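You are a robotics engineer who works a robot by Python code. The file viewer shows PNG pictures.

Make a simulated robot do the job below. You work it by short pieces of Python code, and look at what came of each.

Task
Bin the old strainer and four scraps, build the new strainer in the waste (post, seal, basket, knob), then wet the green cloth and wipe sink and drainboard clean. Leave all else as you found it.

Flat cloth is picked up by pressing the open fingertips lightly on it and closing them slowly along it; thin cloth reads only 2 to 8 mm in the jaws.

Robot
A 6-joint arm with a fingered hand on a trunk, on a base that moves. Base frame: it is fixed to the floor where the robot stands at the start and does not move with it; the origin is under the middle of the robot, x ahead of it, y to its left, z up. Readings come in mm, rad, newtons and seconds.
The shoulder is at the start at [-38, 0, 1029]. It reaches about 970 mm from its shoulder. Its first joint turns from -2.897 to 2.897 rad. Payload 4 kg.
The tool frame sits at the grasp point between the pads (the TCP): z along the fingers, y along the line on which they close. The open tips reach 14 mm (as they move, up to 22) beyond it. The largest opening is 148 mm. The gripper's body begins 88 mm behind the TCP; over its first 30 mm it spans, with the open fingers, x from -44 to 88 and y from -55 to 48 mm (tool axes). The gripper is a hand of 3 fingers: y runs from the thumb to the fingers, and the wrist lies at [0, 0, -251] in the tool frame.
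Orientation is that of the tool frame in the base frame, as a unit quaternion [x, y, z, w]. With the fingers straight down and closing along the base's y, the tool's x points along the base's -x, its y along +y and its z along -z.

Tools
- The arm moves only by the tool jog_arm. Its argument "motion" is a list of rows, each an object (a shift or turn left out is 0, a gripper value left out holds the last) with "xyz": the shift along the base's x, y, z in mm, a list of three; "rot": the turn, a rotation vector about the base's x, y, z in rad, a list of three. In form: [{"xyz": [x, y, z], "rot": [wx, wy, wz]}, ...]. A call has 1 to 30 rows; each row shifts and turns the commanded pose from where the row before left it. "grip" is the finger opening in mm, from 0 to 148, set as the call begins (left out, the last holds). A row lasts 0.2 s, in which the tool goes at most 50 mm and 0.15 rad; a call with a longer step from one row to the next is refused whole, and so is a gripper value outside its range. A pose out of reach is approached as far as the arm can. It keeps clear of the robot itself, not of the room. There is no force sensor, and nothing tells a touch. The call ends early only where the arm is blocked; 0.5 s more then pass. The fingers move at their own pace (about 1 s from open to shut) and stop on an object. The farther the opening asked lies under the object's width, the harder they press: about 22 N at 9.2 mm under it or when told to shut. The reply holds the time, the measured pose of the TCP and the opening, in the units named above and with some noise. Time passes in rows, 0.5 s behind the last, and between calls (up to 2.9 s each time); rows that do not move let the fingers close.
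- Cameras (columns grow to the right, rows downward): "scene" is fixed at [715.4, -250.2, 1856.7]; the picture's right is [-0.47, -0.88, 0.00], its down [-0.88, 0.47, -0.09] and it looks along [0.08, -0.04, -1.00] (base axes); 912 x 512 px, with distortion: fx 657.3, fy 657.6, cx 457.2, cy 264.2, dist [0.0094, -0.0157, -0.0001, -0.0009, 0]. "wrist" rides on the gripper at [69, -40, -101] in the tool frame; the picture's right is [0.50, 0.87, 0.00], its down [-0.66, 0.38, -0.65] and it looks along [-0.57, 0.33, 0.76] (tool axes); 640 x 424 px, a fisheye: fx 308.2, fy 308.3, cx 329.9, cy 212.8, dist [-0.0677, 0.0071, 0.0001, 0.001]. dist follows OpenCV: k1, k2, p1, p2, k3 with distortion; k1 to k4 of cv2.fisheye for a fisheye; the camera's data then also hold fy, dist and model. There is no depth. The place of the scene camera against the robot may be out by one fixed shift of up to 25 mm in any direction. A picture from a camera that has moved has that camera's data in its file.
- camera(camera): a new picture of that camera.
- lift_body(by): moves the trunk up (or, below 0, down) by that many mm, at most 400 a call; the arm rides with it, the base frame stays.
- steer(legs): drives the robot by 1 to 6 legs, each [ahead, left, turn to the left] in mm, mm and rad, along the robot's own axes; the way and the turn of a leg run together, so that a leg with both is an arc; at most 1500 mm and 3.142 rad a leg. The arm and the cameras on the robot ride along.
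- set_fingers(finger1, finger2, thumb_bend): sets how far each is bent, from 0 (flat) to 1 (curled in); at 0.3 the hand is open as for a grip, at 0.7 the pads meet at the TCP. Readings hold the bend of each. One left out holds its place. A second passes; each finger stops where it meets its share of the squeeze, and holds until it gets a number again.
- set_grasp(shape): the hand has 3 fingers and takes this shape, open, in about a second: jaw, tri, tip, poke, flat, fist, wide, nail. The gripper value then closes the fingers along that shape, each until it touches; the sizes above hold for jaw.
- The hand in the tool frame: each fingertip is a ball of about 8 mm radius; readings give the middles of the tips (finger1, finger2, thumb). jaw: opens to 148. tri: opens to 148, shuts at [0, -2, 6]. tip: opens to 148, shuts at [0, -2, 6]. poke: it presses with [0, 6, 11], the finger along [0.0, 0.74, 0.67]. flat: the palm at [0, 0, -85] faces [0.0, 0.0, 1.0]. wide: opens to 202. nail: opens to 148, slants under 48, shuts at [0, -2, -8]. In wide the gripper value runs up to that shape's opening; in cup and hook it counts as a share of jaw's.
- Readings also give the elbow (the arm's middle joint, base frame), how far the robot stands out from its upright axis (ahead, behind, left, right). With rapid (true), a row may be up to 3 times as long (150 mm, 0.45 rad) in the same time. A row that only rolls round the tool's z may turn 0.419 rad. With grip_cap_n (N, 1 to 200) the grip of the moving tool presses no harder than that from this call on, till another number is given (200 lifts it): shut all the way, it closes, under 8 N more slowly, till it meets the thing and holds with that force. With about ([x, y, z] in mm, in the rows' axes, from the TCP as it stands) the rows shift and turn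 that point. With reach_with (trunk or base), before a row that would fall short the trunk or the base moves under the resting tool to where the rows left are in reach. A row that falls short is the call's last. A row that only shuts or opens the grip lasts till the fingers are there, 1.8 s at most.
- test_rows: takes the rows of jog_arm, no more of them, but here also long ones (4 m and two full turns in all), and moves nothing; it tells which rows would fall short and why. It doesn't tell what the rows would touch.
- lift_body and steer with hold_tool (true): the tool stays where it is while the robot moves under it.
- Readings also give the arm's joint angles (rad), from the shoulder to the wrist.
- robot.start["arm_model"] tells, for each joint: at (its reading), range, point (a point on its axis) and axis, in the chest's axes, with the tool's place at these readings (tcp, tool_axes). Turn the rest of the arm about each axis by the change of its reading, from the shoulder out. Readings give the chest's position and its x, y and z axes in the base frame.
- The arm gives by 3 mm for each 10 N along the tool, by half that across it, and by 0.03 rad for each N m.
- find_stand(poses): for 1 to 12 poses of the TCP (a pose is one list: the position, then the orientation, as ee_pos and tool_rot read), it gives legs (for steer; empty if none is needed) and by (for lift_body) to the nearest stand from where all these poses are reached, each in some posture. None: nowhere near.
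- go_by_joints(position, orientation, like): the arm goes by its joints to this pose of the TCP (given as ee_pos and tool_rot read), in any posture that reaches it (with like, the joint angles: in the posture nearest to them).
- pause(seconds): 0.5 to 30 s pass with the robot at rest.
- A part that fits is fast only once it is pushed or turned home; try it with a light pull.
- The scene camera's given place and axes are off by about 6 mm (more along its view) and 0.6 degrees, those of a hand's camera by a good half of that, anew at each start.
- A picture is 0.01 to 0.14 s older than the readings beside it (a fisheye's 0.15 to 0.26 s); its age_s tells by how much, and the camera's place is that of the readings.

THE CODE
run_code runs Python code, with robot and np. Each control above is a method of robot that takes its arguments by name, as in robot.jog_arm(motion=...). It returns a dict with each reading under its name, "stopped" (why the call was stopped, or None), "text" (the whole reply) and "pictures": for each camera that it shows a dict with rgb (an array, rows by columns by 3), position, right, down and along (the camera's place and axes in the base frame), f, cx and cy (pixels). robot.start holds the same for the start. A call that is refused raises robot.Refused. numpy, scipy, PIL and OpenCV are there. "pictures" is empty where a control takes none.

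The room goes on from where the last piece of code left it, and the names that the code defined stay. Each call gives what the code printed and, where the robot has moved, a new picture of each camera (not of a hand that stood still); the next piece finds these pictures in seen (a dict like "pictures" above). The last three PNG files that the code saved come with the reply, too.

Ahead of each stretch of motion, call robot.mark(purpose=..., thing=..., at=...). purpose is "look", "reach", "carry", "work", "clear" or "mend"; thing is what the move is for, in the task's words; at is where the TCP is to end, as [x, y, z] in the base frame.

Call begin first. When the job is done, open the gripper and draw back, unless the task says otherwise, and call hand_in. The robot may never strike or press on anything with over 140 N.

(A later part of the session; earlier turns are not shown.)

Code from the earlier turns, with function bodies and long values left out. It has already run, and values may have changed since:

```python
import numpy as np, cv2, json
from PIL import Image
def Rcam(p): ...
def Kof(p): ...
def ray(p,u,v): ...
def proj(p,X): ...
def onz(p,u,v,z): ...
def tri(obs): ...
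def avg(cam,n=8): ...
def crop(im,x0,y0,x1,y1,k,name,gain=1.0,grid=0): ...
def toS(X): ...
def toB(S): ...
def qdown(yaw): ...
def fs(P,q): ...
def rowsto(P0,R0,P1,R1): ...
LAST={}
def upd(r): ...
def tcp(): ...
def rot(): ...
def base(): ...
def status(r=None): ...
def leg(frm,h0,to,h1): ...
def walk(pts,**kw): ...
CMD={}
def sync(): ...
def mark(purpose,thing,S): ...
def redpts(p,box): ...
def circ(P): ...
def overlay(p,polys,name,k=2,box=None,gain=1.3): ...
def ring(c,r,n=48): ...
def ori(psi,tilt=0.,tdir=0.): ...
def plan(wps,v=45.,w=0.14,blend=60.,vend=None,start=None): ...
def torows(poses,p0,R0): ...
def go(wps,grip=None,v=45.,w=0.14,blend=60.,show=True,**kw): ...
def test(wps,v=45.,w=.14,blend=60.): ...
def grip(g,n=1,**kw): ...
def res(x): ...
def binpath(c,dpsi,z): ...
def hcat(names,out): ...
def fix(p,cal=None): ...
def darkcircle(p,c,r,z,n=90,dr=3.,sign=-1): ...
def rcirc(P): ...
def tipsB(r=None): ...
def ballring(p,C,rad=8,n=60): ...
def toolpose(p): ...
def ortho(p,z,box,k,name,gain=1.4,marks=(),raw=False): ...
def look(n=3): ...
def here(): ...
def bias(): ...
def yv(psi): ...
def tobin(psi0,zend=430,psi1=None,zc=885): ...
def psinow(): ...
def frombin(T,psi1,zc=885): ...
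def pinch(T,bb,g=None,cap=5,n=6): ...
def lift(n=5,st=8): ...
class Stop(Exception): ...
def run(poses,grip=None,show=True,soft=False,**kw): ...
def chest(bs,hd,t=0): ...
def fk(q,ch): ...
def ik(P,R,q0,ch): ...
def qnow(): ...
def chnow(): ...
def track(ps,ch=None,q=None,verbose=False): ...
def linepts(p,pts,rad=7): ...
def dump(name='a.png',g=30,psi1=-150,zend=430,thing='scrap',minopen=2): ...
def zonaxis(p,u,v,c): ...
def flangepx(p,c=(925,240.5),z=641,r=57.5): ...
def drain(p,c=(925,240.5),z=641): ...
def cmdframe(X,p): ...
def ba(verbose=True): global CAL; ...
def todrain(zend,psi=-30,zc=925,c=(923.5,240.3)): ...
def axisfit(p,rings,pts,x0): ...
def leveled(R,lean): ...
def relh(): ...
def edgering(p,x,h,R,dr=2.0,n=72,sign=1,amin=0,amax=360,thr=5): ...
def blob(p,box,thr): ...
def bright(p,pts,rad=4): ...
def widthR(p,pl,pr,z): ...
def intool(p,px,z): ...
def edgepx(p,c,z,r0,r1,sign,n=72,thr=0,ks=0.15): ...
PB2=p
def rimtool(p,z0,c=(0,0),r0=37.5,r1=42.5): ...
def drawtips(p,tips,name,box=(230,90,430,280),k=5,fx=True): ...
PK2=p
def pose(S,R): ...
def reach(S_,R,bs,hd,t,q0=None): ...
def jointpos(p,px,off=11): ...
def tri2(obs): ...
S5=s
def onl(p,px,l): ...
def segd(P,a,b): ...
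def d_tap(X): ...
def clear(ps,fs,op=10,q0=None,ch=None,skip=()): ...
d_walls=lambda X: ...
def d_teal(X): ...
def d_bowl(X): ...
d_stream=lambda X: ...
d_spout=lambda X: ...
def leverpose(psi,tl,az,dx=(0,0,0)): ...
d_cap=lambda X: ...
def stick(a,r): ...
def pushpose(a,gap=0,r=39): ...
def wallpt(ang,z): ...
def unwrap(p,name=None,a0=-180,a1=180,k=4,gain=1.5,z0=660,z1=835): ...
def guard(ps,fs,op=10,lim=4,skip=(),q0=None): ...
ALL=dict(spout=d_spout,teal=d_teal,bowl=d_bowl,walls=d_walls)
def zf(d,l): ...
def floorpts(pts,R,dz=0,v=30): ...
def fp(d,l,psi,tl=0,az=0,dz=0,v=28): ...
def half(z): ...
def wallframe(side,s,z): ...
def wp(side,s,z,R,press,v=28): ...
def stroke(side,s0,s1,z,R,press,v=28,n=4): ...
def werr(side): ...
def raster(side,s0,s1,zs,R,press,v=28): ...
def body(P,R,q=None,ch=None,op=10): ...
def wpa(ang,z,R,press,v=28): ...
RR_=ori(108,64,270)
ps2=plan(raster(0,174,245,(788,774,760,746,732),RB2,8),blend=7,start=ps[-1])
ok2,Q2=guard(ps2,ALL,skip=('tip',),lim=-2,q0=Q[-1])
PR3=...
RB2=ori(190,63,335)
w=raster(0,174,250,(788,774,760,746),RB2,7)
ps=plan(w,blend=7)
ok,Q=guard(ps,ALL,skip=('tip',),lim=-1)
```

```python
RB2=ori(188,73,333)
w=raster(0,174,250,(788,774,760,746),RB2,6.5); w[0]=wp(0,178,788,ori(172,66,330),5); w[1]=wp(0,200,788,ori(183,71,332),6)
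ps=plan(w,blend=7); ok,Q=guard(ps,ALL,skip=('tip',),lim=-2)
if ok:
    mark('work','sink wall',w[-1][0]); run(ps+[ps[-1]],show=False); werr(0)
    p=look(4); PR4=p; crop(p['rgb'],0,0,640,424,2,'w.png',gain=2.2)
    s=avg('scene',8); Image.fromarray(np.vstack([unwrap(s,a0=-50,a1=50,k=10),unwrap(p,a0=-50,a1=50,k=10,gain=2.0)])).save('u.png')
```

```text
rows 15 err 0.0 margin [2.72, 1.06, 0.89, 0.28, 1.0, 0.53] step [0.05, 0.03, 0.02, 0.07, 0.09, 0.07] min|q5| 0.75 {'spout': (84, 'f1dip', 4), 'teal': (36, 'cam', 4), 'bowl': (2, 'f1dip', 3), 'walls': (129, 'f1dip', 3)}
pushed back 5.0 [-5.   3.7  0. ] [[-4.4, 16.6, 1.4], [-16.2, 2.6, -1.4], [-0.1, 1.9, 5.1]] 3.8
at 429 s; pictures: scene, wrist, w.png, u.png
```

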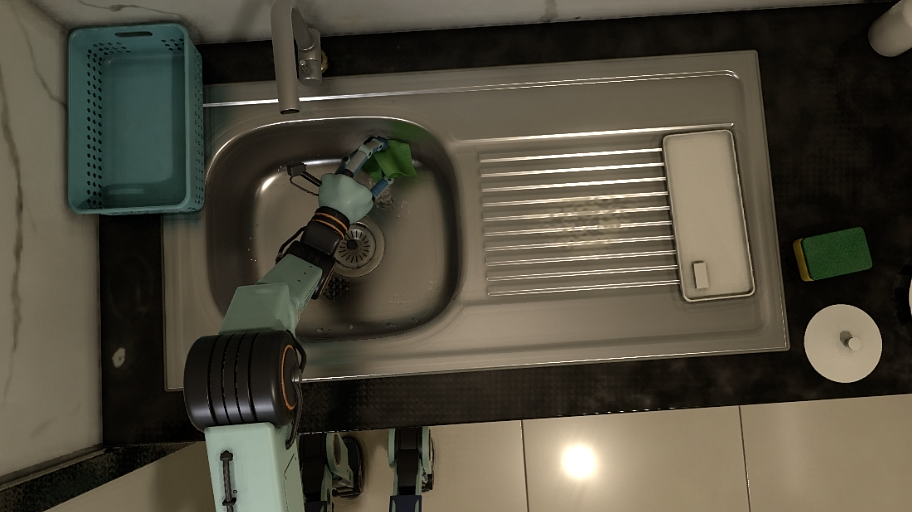

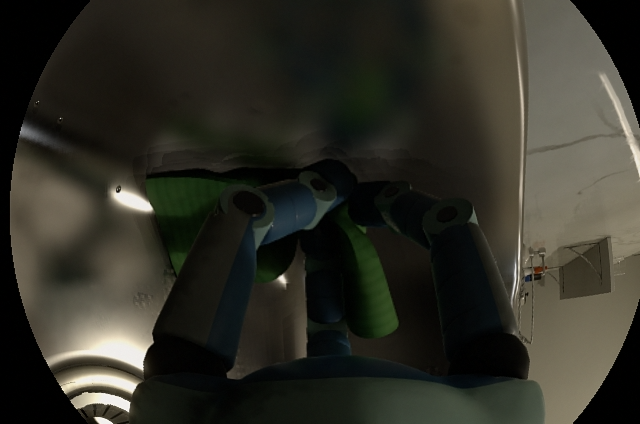

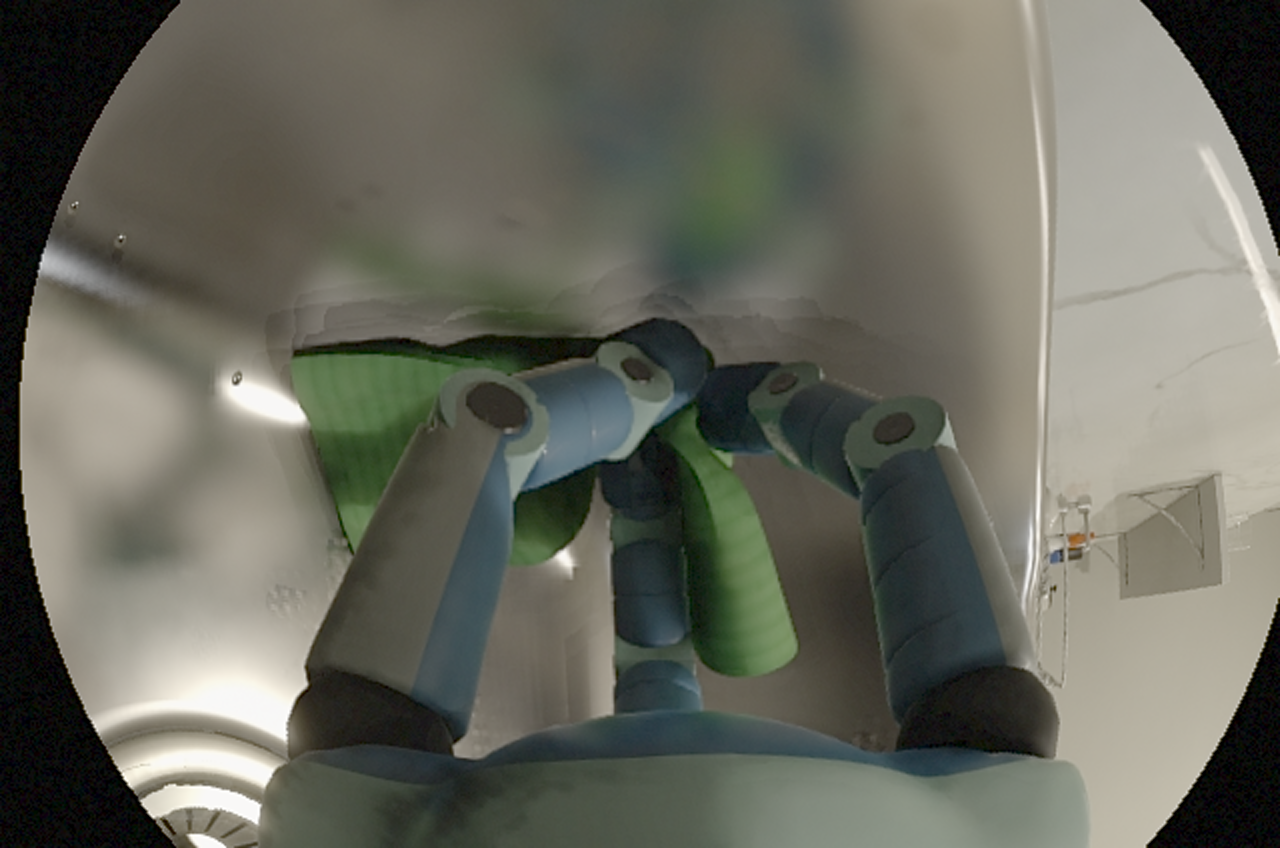

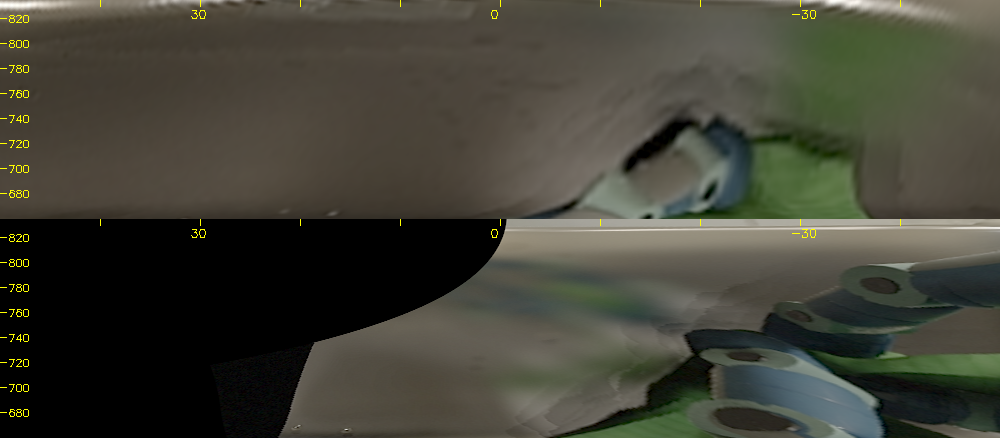

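```python
p=look(10); crop(p['rgb'],120,40,340,180,5,'w.png',gain=2.0,grid=20)
def onwall(p,px):
    F=fix(p);o=toS(F['position']);d=toS(ray(F,*px));ts=np.arange(20,1400,.5);X=o+ts[:,None]*d;X=X[X[:,2]<835];i=np.argmax(d_bowl(X)<0);return np.round(X[i])
print(onwall(p,(186,95)),onwall(p,(255,110)),onwall(PR3,(120,144)),onwall(PR3,(134,155)))
crop(PR3['rgb'],80,90,300,200,5,'w2.png',gain=2.0,grid=20)
```

```text
[1097.  247.  724.] [1097.  225.  738.] [1098.  262.  769.] [1097.  255.  758.]
at 429 s; pictures: w.png, w2.png
```

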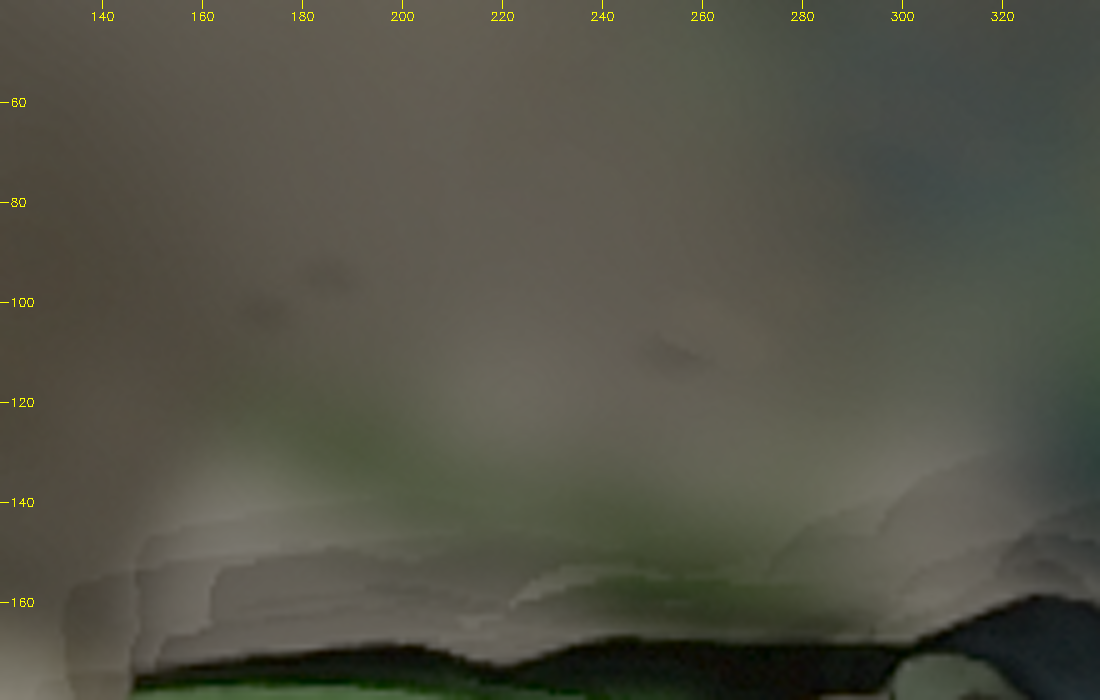

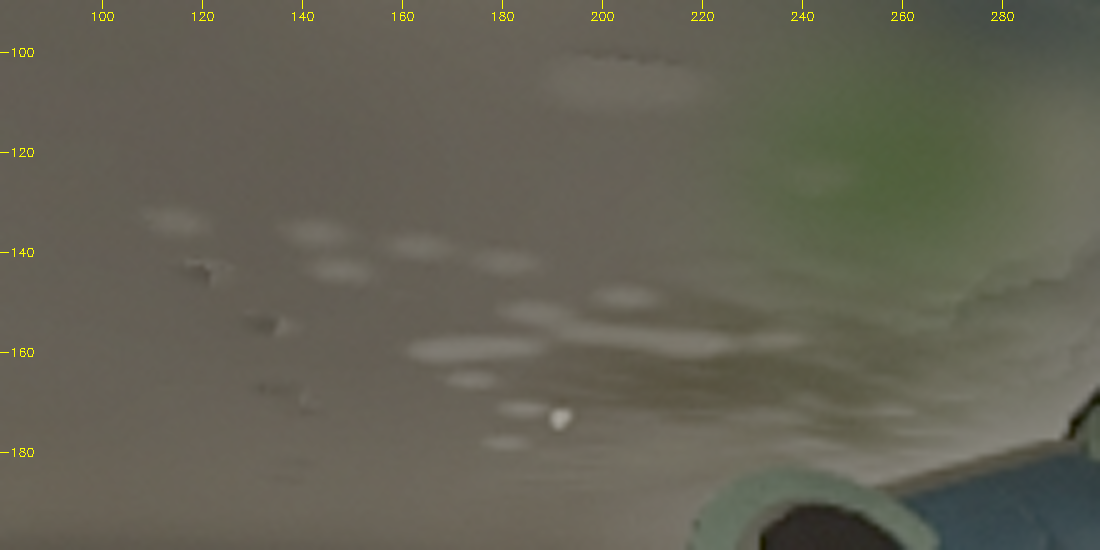

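```python
w=raster(0,174,266,(733,719),RB2,5.5)
ps=plan(w,blend=7); ok,Q=guard(ps,ALL,skip=('tip',),lim=-2)
if ok:
    mark('work','sink wall',w[-1][0]); run(ps+[ps[-1]],show=False); werr(0)
    p=look(6); PR5=p; crop(p['rgb'],60,0,560,260,2.4,'w.png',gain=2.2)
    print(proj(fix(p),toB(np.array([[1097,247,724],[1097,225,738],[1098,262,769.]]))))
```

```text
rows 9 err 0.0 margin [2.7, 0.98, 0.96, 0.28, 0.98, 0.56] step [0.05, 0.04, 0.05, 0.05, 0.01, 0.03] min|q5| 1.00 {'spout': (102, 'f1dip', 3), 'teal': (40, 'wrist', 3), 'bowl': (-5, 'wrist', 4), 'walls': (131, 'f1dip', 3)}
at 429 s; pictures: none, as the robot has not moved
```

```python
RB3=ori(188,66,335)
w=raster(0,174,258,(733,719),RB3,5.5); w[0]=wp(0,176,735,ori(188,70,334),5)
ps=plan(w,blend=7); ok,Q=guard(ps,ALL,skip=('tip','dip'),lim=6)
if ok:
    mark('work','sink wall',w[-1][0]); run(ps+[ps[-1]],show=False); werr(0)
    p=look(6); PR5=p; crop(p['rgb'],60,0,560,260,2.4,'w.png',gain=2.2,grid=40)
    print(proj(fix(p),toB(np.array([[1097,247,724],[1097,225,738],[1098,262,769.]]))))
```

```text
rows 8 err 0.0 margin [2.73, 1.06, 0.94, 0.25, 1.09, 0.56] step [0.05, 0.02, 0.03, 0.06, 0.08, 0.03] min|q5| 0.84 {'spout': (107, 'f1pip', 2), 'teal': (37, 'wrist', 3), 'bowl': (12, 'wrist', 3), 'walls': (146, 'f1pip', 1)}
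pushed back 4.4 [-4.4  3.6  0.1] [[-4.4, 16.6, 1.4], [-16.2, 2.6, -1.4], [-0.1, 1.9, 5.1]] 3.8
[[231.   62.3]
 [310.8  85.6]
 [322.  -51. ]]
at 431 s; pictures: scene, wrist, w.png
```

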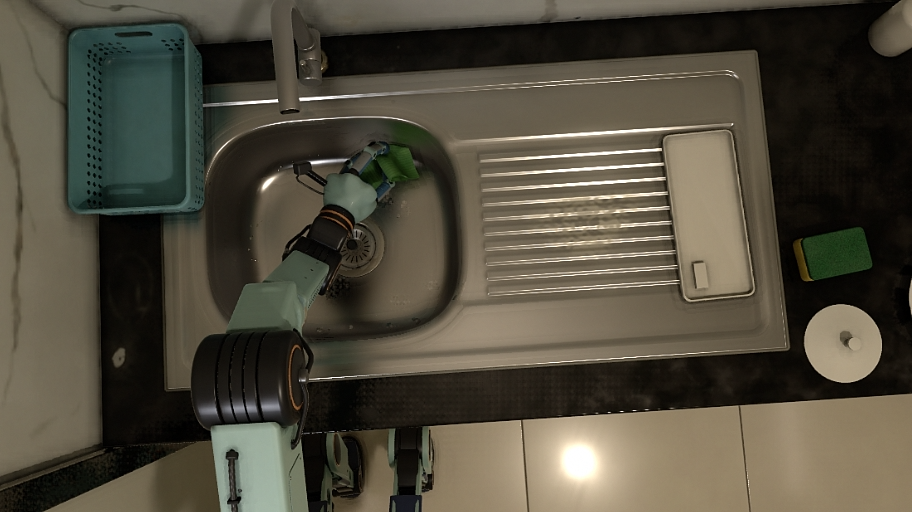

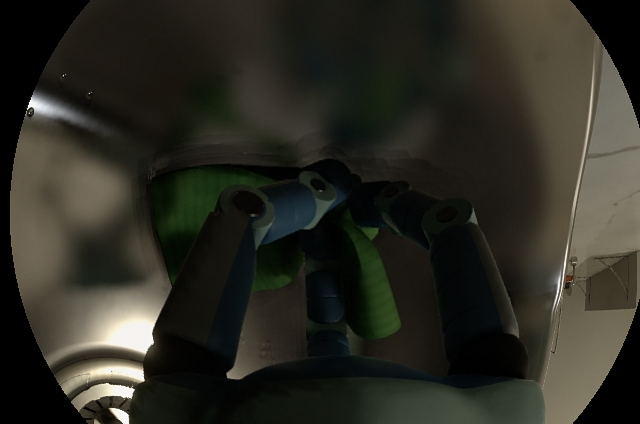

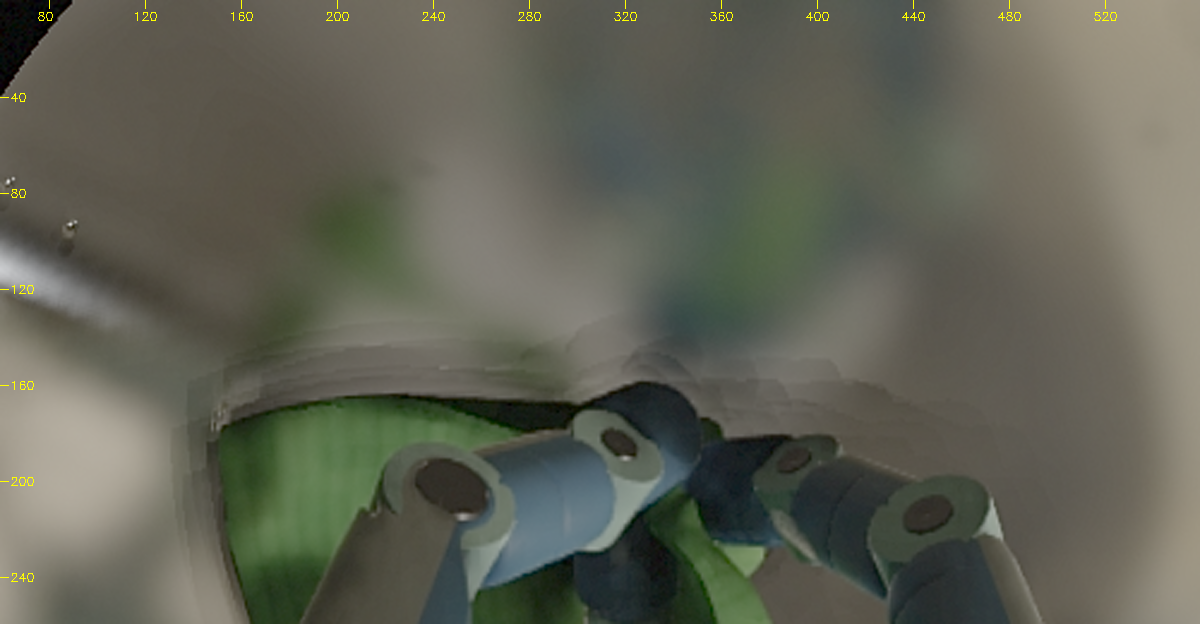

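```python
RD_=ori(55,18,-40); c=toS(CMD['p'])
wps=[([1035,175,770],ori(168,54,325),35),([985,150,900],ori(125,36,312)),([900,20,985],ori(80,24,315)),([868,-75,945],RD_),([866,-85,870],RD_,25),([866,-85,850],RD_,8)]
ps=plan(wps,blend=40); ok,Q=guard(ps,ALL,skip=('tip','dip'),lim=4); print(np.round(Q[-1],2))
def dpts(z): return [([d,l,z],RD_,30) for d,l in [(866,-205),(882,-215),(882,-72),(898,-64),(898,-226),(914,-230),(914,-60),(930,-58),(930,-230),(946,-228),(946,-85),(962,-100),(962,-215)]]
ps2=plan(dpts(851),blend=7,start=ps[-1]); ok2,Q2=guard(ps2,ALL,skip=('tip','dip'),lim=2,q0=Q[-1])
if ok and ok2:
    mark('work','drainboard',wps[-1][0]); run(ps+[ps[-1]]); print(bias(),LAST['fingertips'])
```

```text
rows 24 err 0.0 margin [2.21, 1.11, 0.8, 0.33, 1.21, -0.28] step [0.07, 0.09, 0.06, 0.26, 0.09, 0.15] min|q5| 0.50 {'spout': (50, 'cam', 7), 'teal': (92, 'wrist', 2), 'bowl': (28, 'f1pip', 0), 'walls': (155, 'f1pip', 0)}
[ 0.6  0.5  1.6  0.2  0.5 -3.3]
rows 38 err 0.0 margin [2.07, 1.04, 0.63, 2.63, 1.01, -0.44] step [0.05, 0.09, 0.19, 0.04, 0.09, 0.07] min|q5| 0.54 {'spout': (229, 'wrist', 21), 'teal': (405, 'wrist', 21), 'bowl': (35, 'f2pip', 1), 'walls': (227, 'thpip', 37)}
at 431 s; pictures: none, as the robot has not moved
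```

```python
RD_=ori(10,18,-40); c=toS(CMD['p'])
wps=[([1035,175,770],ori(158,54,322),35),([985,150,900],ori(95,36,308)),([900,20,985],ori(38,24,312)),([868,-75,945],RD_),([866,-85,870],RD_,25),([866,-85,850],RD_,8)]
ps=plan(wps,blend=40,w=0.148); ok,Q=guard(ps,ALL,skip=('tip','dip'),lim=4); print(np.round(Q[-1],2))
ps2=plan(dpts(851),blend=7,start=ps[-1]); ok2,Q2=guard(ps2,ALL,skip=('tip','dip'),lim=2,q0=Q[-1])
if ok and ok2:
    mark('work','drainboard',wps[-1][0]); run(ps+[ps[-1]]); print(bias(),LAST['fingertips'])
```

```text
rows 28 err 0.0 margin [2.21, 1.1, 0.84, 0.33, 1.19, 0.47] step [0.07, 0.07, 0.04, 0.17, 0.06, 0.04] min|q5| 0.52 {'spout': (67, 'cam', 8), 'teal': (80, 'wrist', 4), 'bowl': (26, 'f1pip', 0), 'walls': (154, 'f1pip', 0)}
[ 0.6  0.5  1.6  0.2  0.5 -2.5]
rows 38 err 0.0 margin [2.07, 1.04, 0.63, 2.63, 1.01, 0.35] step [0.05, 0.09, 0.19, 0.04, 0.09, 0.07] min|q5| 0.54 {'spout': (229, 'wrist', 21), 'teal': (405, 'wrist', 21), 'bowl': (30, 'f1pip', 1), 'walls': (227, 'f2pip', 33)}
t 436.6 stop None tcpS [865.5 -85.4 855.3] psi 8.3 zaxis [ 241. -207. -948.] open 3.2 baseS [399.6 280.5] h 0.3 q [0.646, 0.524, 0.0, 1.634, 0.173, 0.518, -2.494]
   err [-0.5 -0.4  5.3] rows 29
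[-0.1 -0.   3.1] [[-0.9, 16.4, 4.0], [-16.1, 6.2, 1.9], [-0.1, -0.5, 5.2]]
at 437 s; pictures: scene, wrist
```

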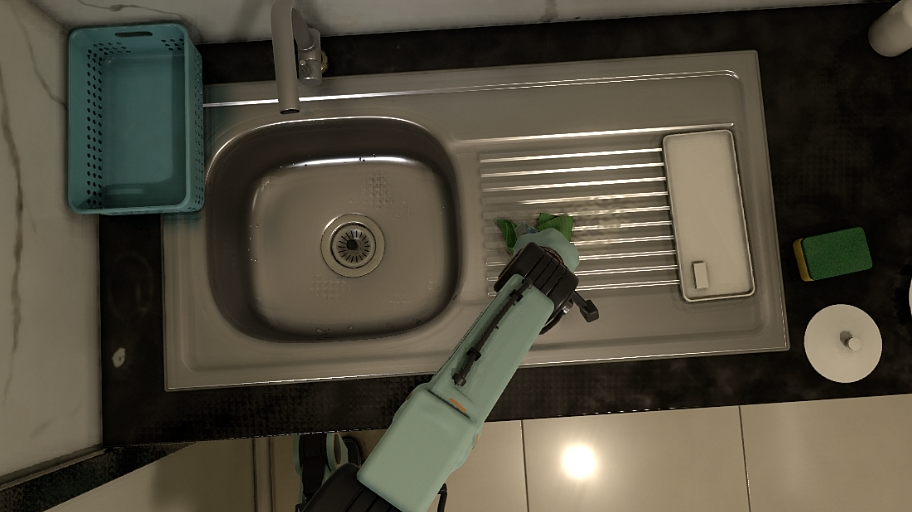

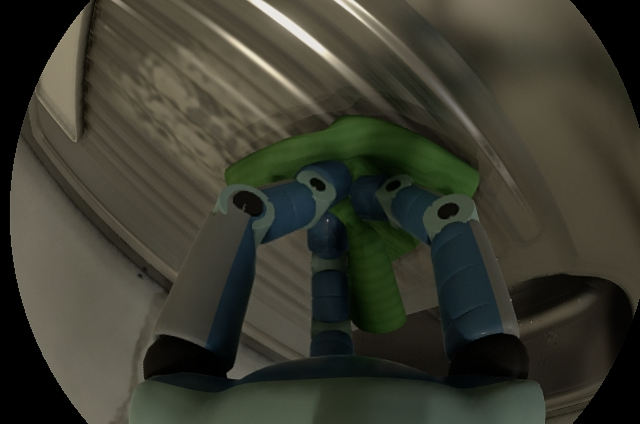

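```python
s=avg('scene',10); S6=s
pts=[(866,-205),(882,-215),(882,-76),(898,-68),(898,-226),(914,-228),(914,-64),(930,-62),(930,-228),(946,-226),(946,-88),(962,-102),(962,-218)]
ps2=plan([([d,l,850.5],RD_,30) for d,l in pts],blend=7); ok2,Q2=guard(ps2,ALL,skip=('tip','dip'),lim=2)
if ok2:
    mark('work','drainboard',[962,-218,850.5]); run(ps2+[ps2[-1]]); print(bias(),LAST['fingertips'])
    p=look(4); PD1=p; crop(p['rgb'],0,0,640,424,2,'w.png',gain=1.5)
a=ortho(S5,647,(750,1110,40,450),2,None,gain=1.3); b=ortho(S6,647,(750,1110,40,450),2,None,gain=1.3)
Image.fromarray(np.hstack([a,b])).save('o.png')
Image.fromarray(np.vstack([unwrap(S5,a0=-70,a1=140,k=7),unwrap(S6,a0=-70,a1=140,k=7)])).save('u.png')
```

```text
rows 37 err 0.0 margin [2.07, 1.03, 0.61, 2.63, 1.0, 0.35] step [0.05, 0.09, 0.17, 0.04, 0.08, 0.08] min|q5| 0.54 {'spout': (241, 'wrist', 21), 'teal': (415, 'wrist', 20), 'bowl': (30, 'f1pip', 3), 'walls': (227, 'f2pip', 32)}
t 444.9 stop None tcpS [ 963.2 -217.3  851.8] psi 8.4 zaxis [ 238. -197. -951.] open 3.0 baseS [399.6 280.5] h 0.4 q [0.717, 1.023, 0.0, 0.658, 0.141, 1.005, -2.484]
   err [1.2 0.7 1.3] rows 38
[ 1.5  2.2 -0.3] [[-0.9, 16.4, 4.0], [-16.1, 6.2, 1.9], [-0.1, -0.5, 5.2]]
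at 445 s; pictures: scene, wrist, w.png, o.png, u.png
```

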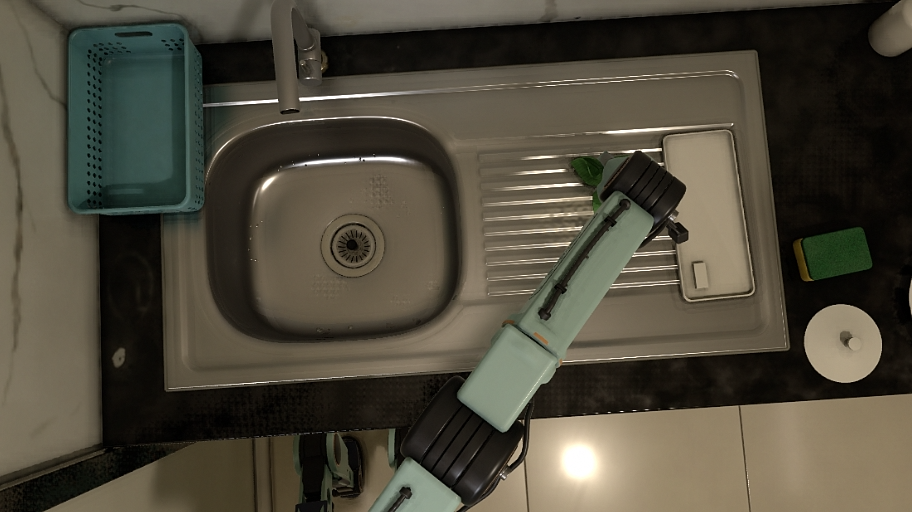

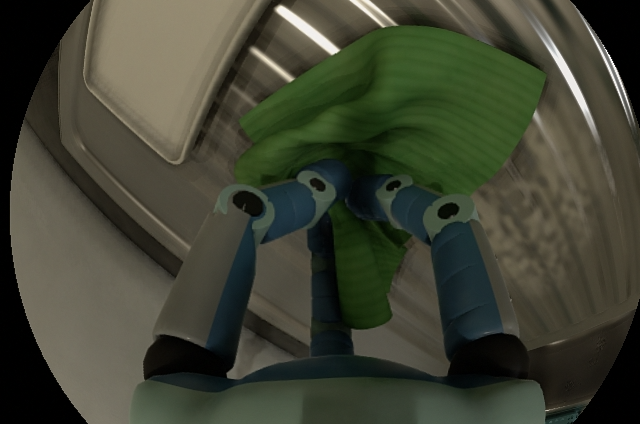

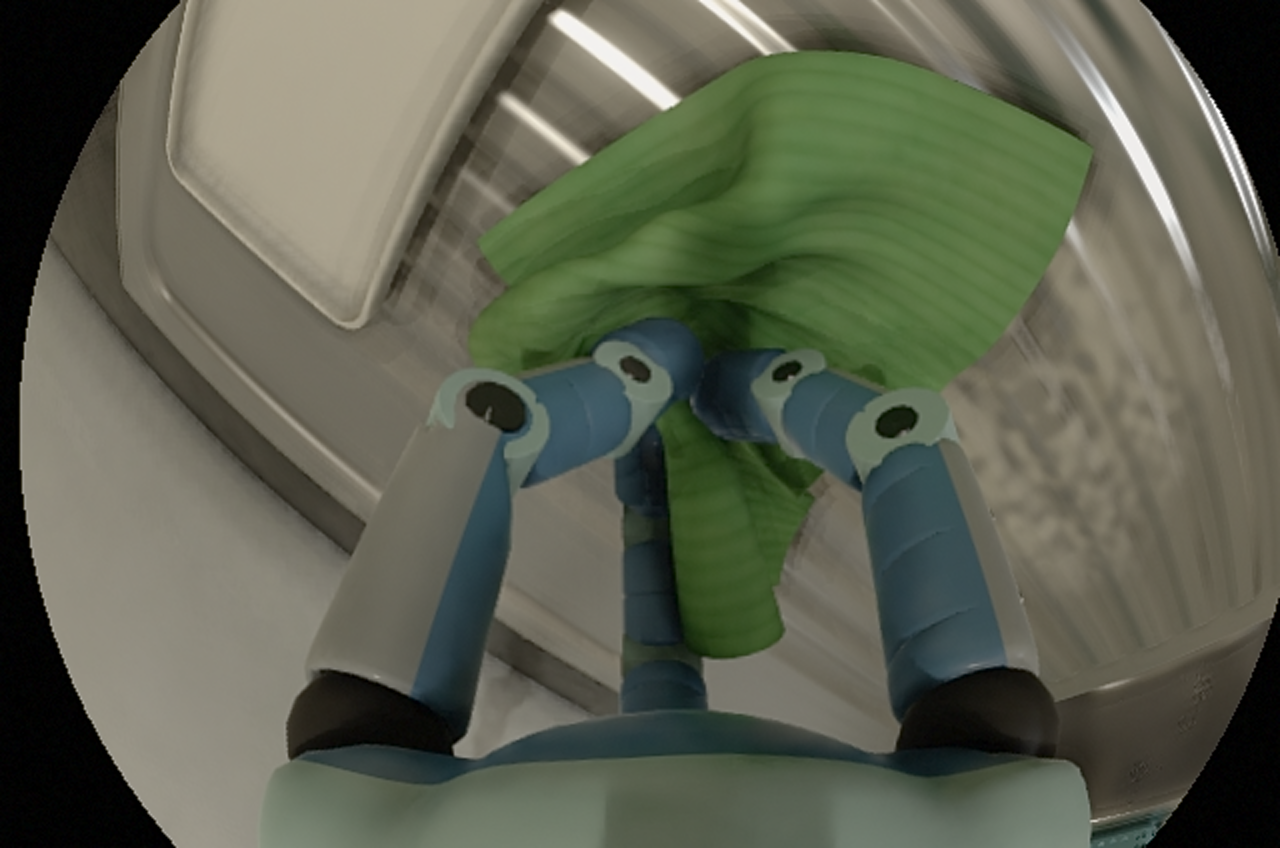

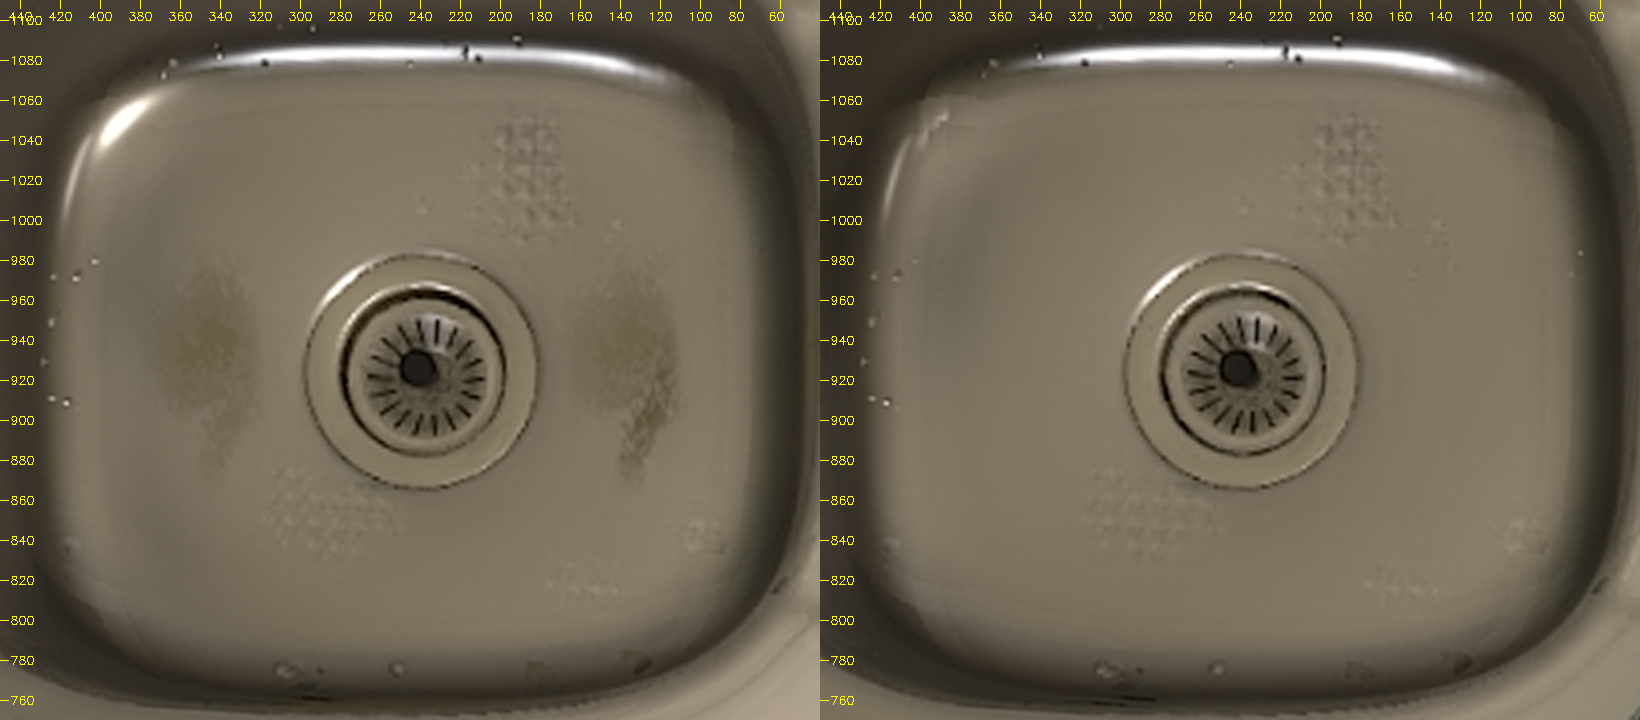

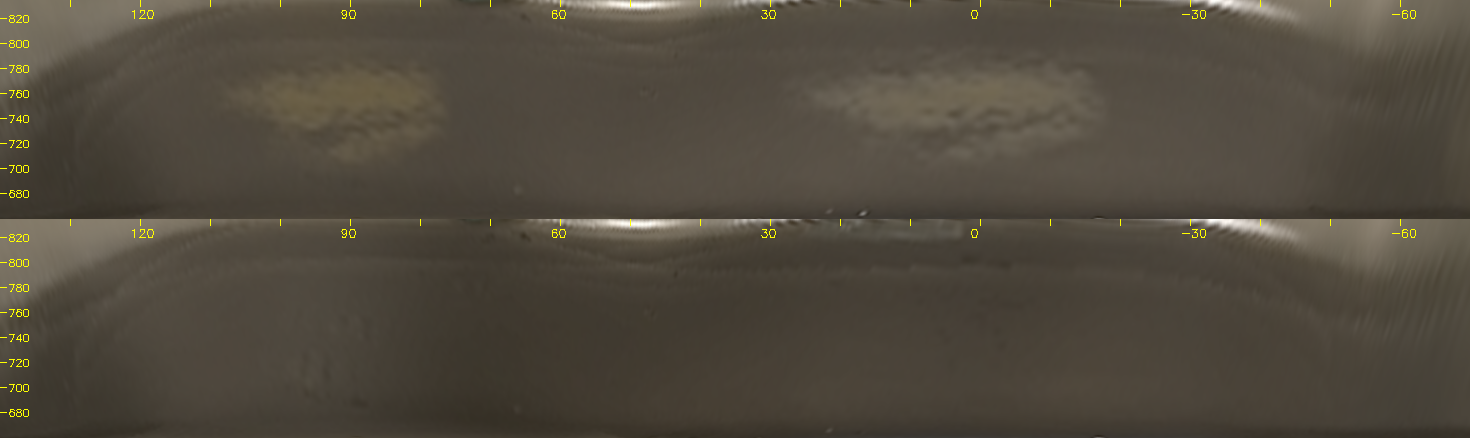

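```python
s=avg('scene',10)
box=(800,1060,-290,50)
Image.fromarray(np.vstack([np.hstack([ortho(S5,831,box,2.3,None,gain=1.2),ortho(s,831,box,2.3,None,gain=1.2)]),np.hstack([ortho(PD1,831,box,2.3,None,gain=1.4),ortho(PK2,831,box,2.3,None,gain=1.4)])])).save('o.png')
```

```text
at 445 s; pictures: o.png
```

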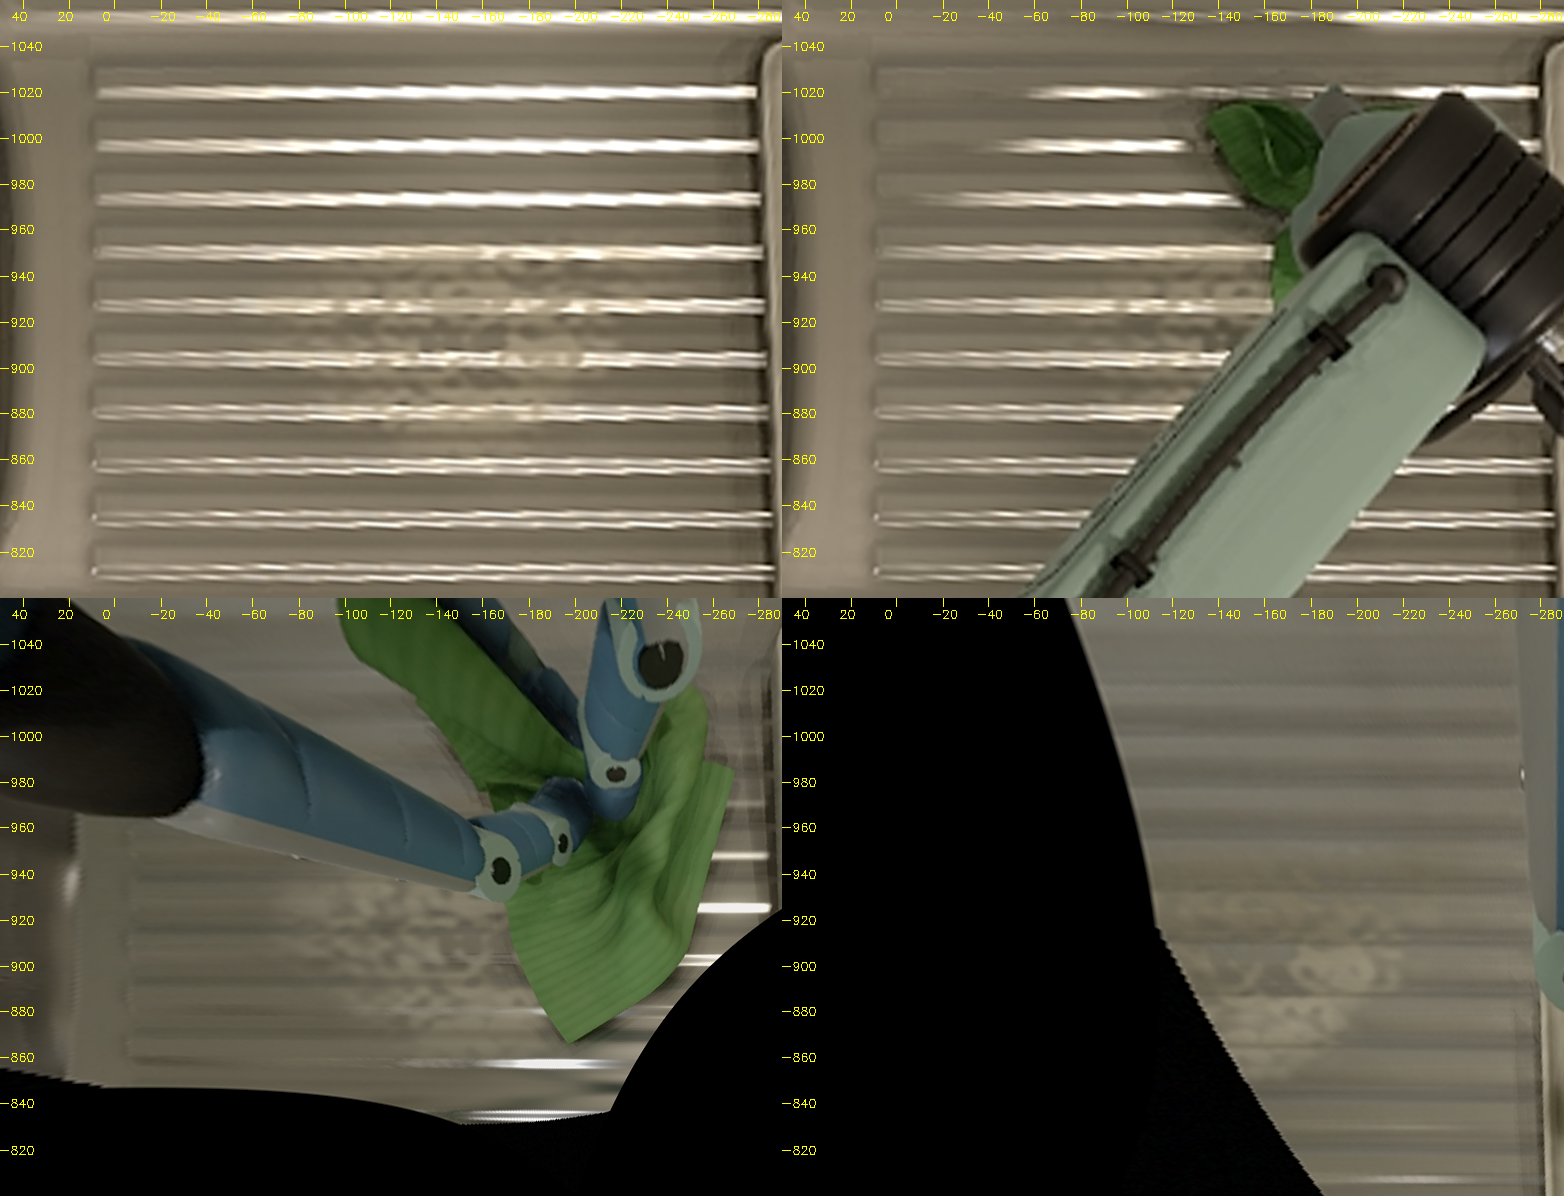

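```python
zc=846.5
pts=[(955,-222),(952,-92),(938,-80),(938,-226)]
ps=plan([([d,l,zc],RD_,30) for d,l in pts],blend=7); ok,Q=guard(ps,ALL,skip=('tip','dip'),lim=2)
if ok:
    mark('work','drainboard',[938,-226,zc]); run(ps,show=False); e=(bias()[2]+toS(tcp()-CMD['p'])[2])/2; print('pushed up',e)
    zc+=np.clip(e-4.5,-3,2)
    pts=[(924,-228),(924,-68),(910,-68),(910,-226),(896,-224),(896,-76),(882,-84),(882,-214),(868,-204),(868,-95)]
    ps=plan([([d,l,zc],RD_,30) for d,l in pts],blend=7); ok,Q=guard(ps,ALL,skip=('tip','dip'),lim=2)
    if ok:
        mark('work','drainboard',[868,-95,zc]); run(ps+[ps[-1]]); print(zc,bias(),LAST['fingertips'])
        p=look(4); PD2=p; s=avg('scene',10)
        Image.fromarray(np.hstack([ortho(p,831,box,2.3,None,gain=1.4),ortho(s,831,box,2.3,None,gain=1.2)])).save('o.png')
```

```text
rows 11 err 0.0 margin [2.11, 1.08, 0.72, 2.7, 1.06, 0.46] step [0.04, 0.09, 0.17, 0.02, 0.09, 0.05] min|q5| 0.66 {'spout': (245, 'wrist', 4), 'teal': (425, 'forearm', 4), 'bowl': (26, 'f1pip', 0), 'walls': (235, 'f2pip', 0)}
pushed up 4.171265298500032
rows 27 err 0.0 margin [2.07, 1.15, 0.88, 2.62, 1.13, 0.34] step [0.04, 0.07, 0.14, 0.03, 0.07, 0.06] min|q5| 0.53 {'spout': (245, 'wrist', 5), 'teal': (421, 'wrist', 5), 'bowl': (26, 'f1pip', 26), 'walls': (265, 'f2pip', 0)}
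t 453.2 stop None tcpS [868.4 -98.1 850.1] psi 8.2 zaxis [ 243. -208. -947.] open 3.5 baseS [399.6 280.4] h 0.4 q [0.66, 0.548, 0.0, 1.602, 0.182, 0.524, -2.512]
   err [ 0.4 -3.1  3.9] rows 28
846.1712652985 [ 0.8 -3.8  2.6] [[-2.9, 16.3, 3.5], [-17.2, 5.0, 0.8], [-0.1, -0.1, 4.8]]
at 453 s; pictures: scene, wrist, o.png
```

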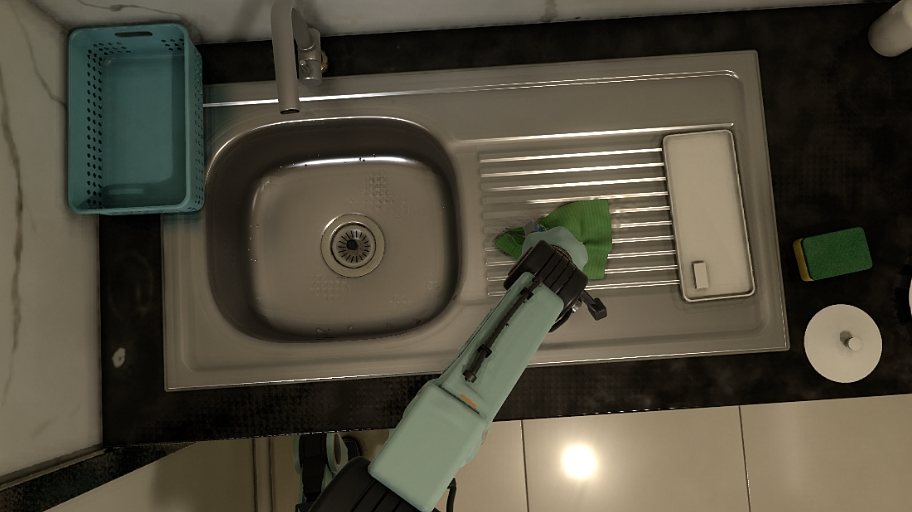

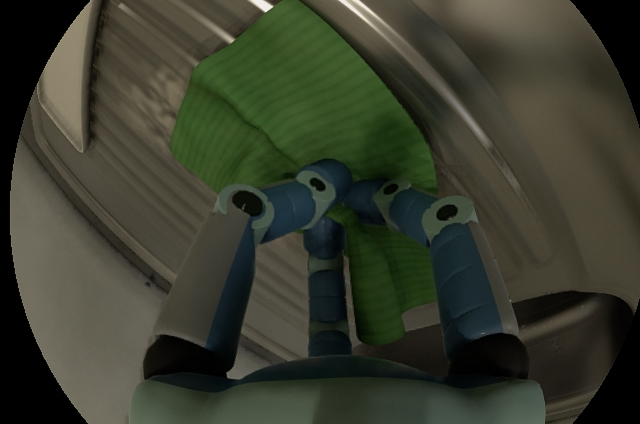

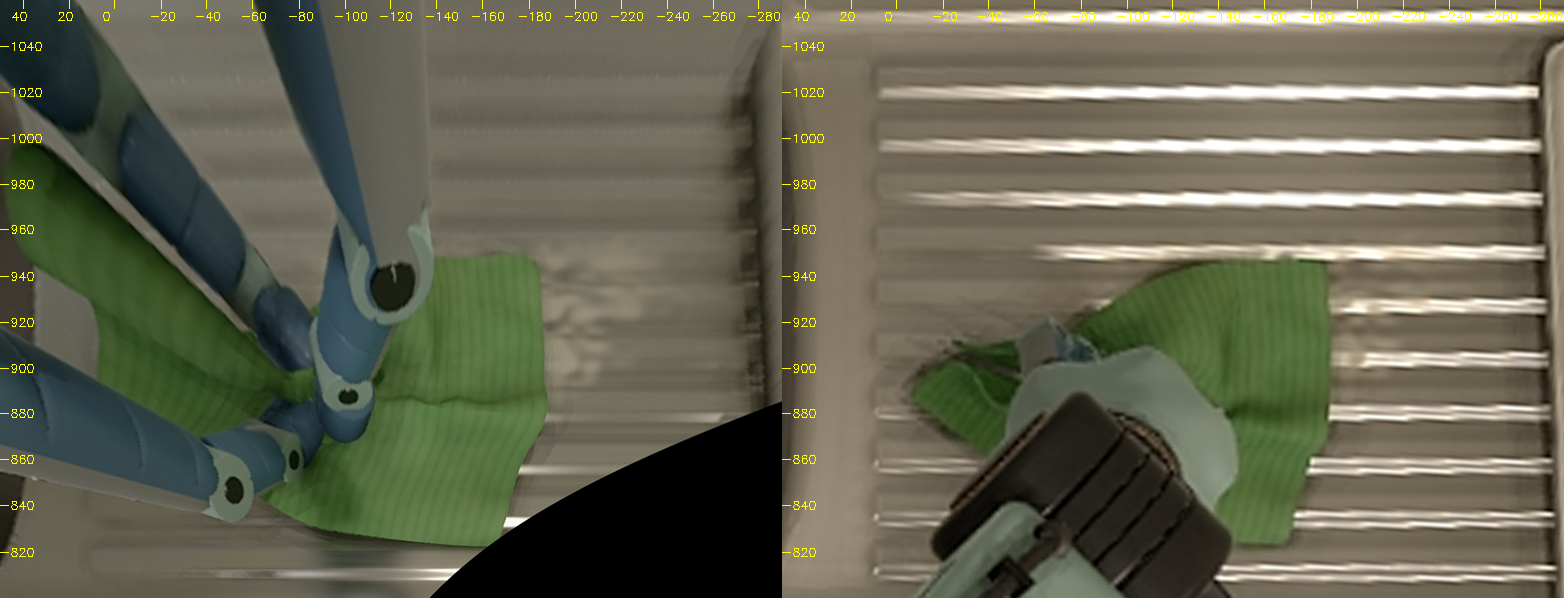

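```python
bx=(860,975,-250,-150)
Image.fromarray(np.vstack([np.hstack([ortho(S5,831,bx,5,None,gain=1.0),ortho(S6,831,bx,5,None,gain=1.0),ortho(s,831,bx,5,None,gain=1.0)]),np.hstack([ortho(PK2,831,bx,5,None,gain=1.3),ortho(PB2,831,bx,5,None,gain=1.3),ortho(look(8),831,bx,5,None,gain=1.3)])])).save('o.png')
```

```text
at 453 s; pictures: o.png
```

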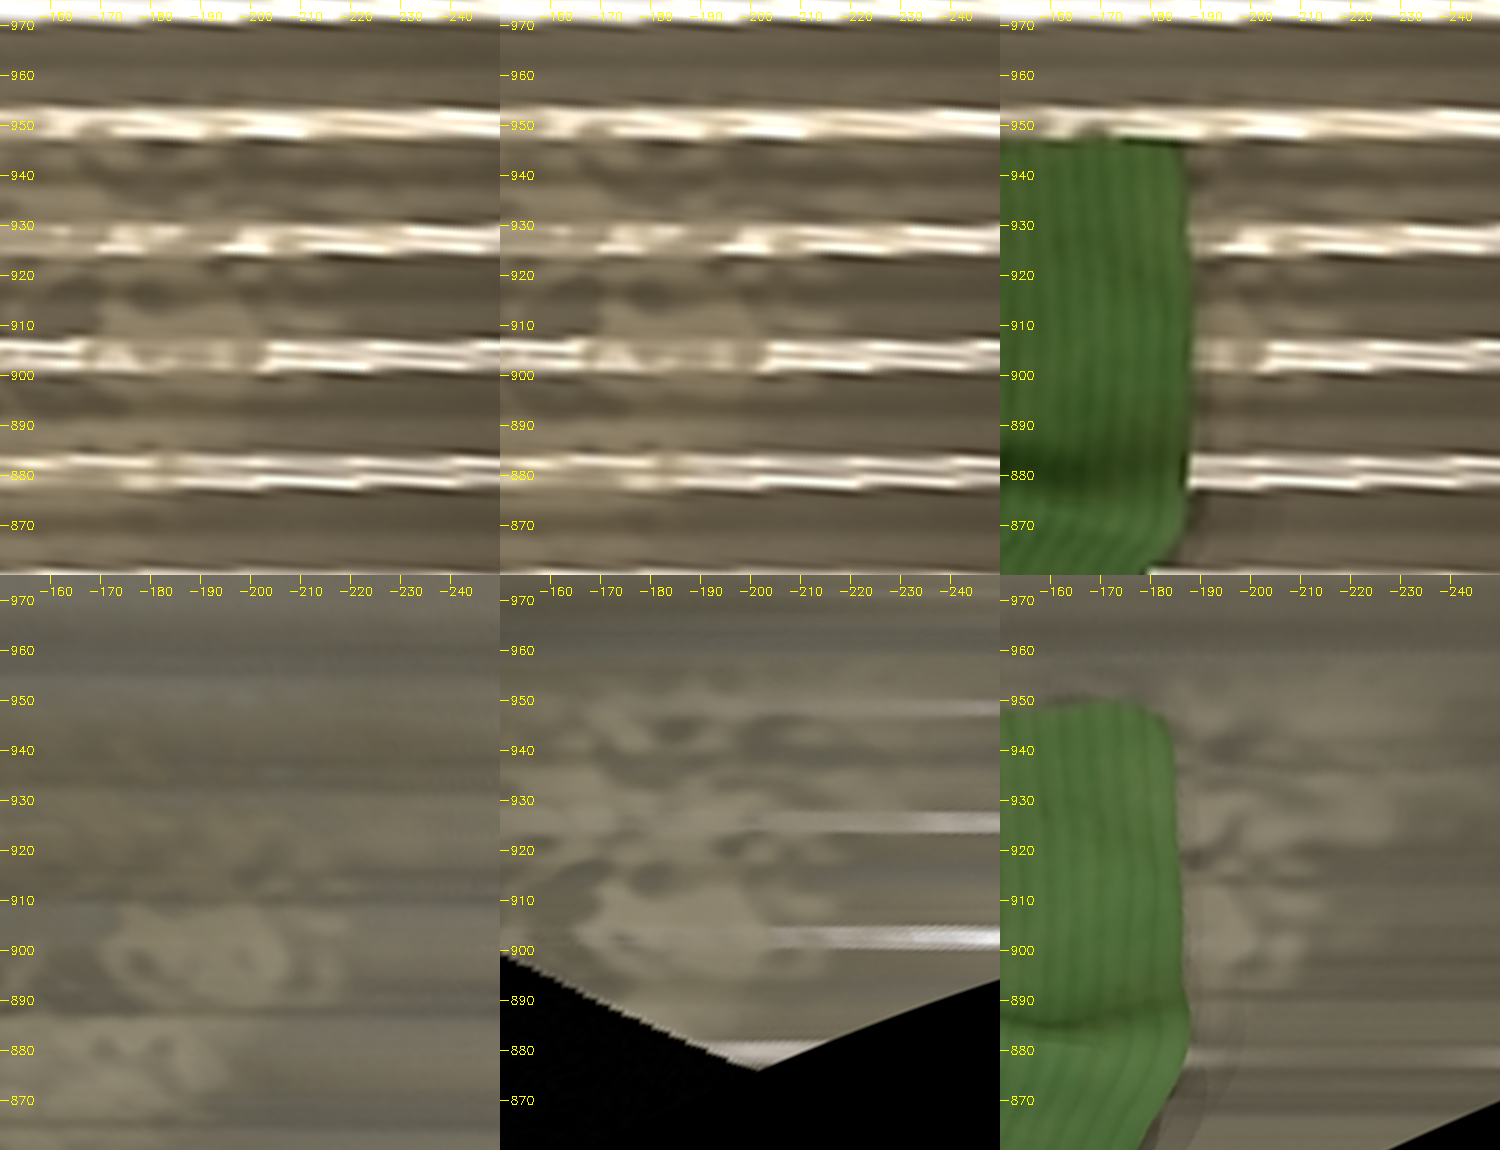

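```python
ps=plan([([880,-20,847],RD_,35),([895,20,852],RD_,30)],blend=10); ok,Q=guard(ps,ALL,skip=('tip','dip'),lim=2)
if ok:
    mark('work','drainboard',[895,20,852]); run(ps+[ps[-1]])
    s=avg('scene',12); S7=s; p=look(6); PD3=p
    bx=(850,980,-250,-50)
    Image.fromarray(np.vstack([np.hstack([ortho(S5,831,bx,4,None,gain=1.0),ortho(s,831,bx,4,None,gain=1.0)]),np.hstack([ortho(PB2,831,bx,4,None,gain=1.2),ortho(p,831,bx,4,None,gain=1.2)])])).save('o.png')
```

```text
rows 5 err 0.0 margin [2.23, 1.53, 0.82, 2.7, 1.5, 0.53] step [0.06, 0.03, 0.05, 0.05, 0.03, 0.1] min|q5| 0.47 {'spout': (190, 'wrist', 4), 'teal': (342, 'palm', 4), 'bowl': (26, 'f1pip', 0), 'walls': (294, 'f2pip', 4)}
t 454.6 stop None tcpS [894.1  18.5 850.7] psi 8.5 zaxis [ 236. -204. -950.] open 3.4 baseS [399.7 280.5] h 0.4 q [0.443, 0.45, 0.0, 1.751, -0.024, 0.466, -2.142]
   err [-0.9 -1.5 -1.3] rows 6
at 455 s; pictures: scene, wrist, o.png
```

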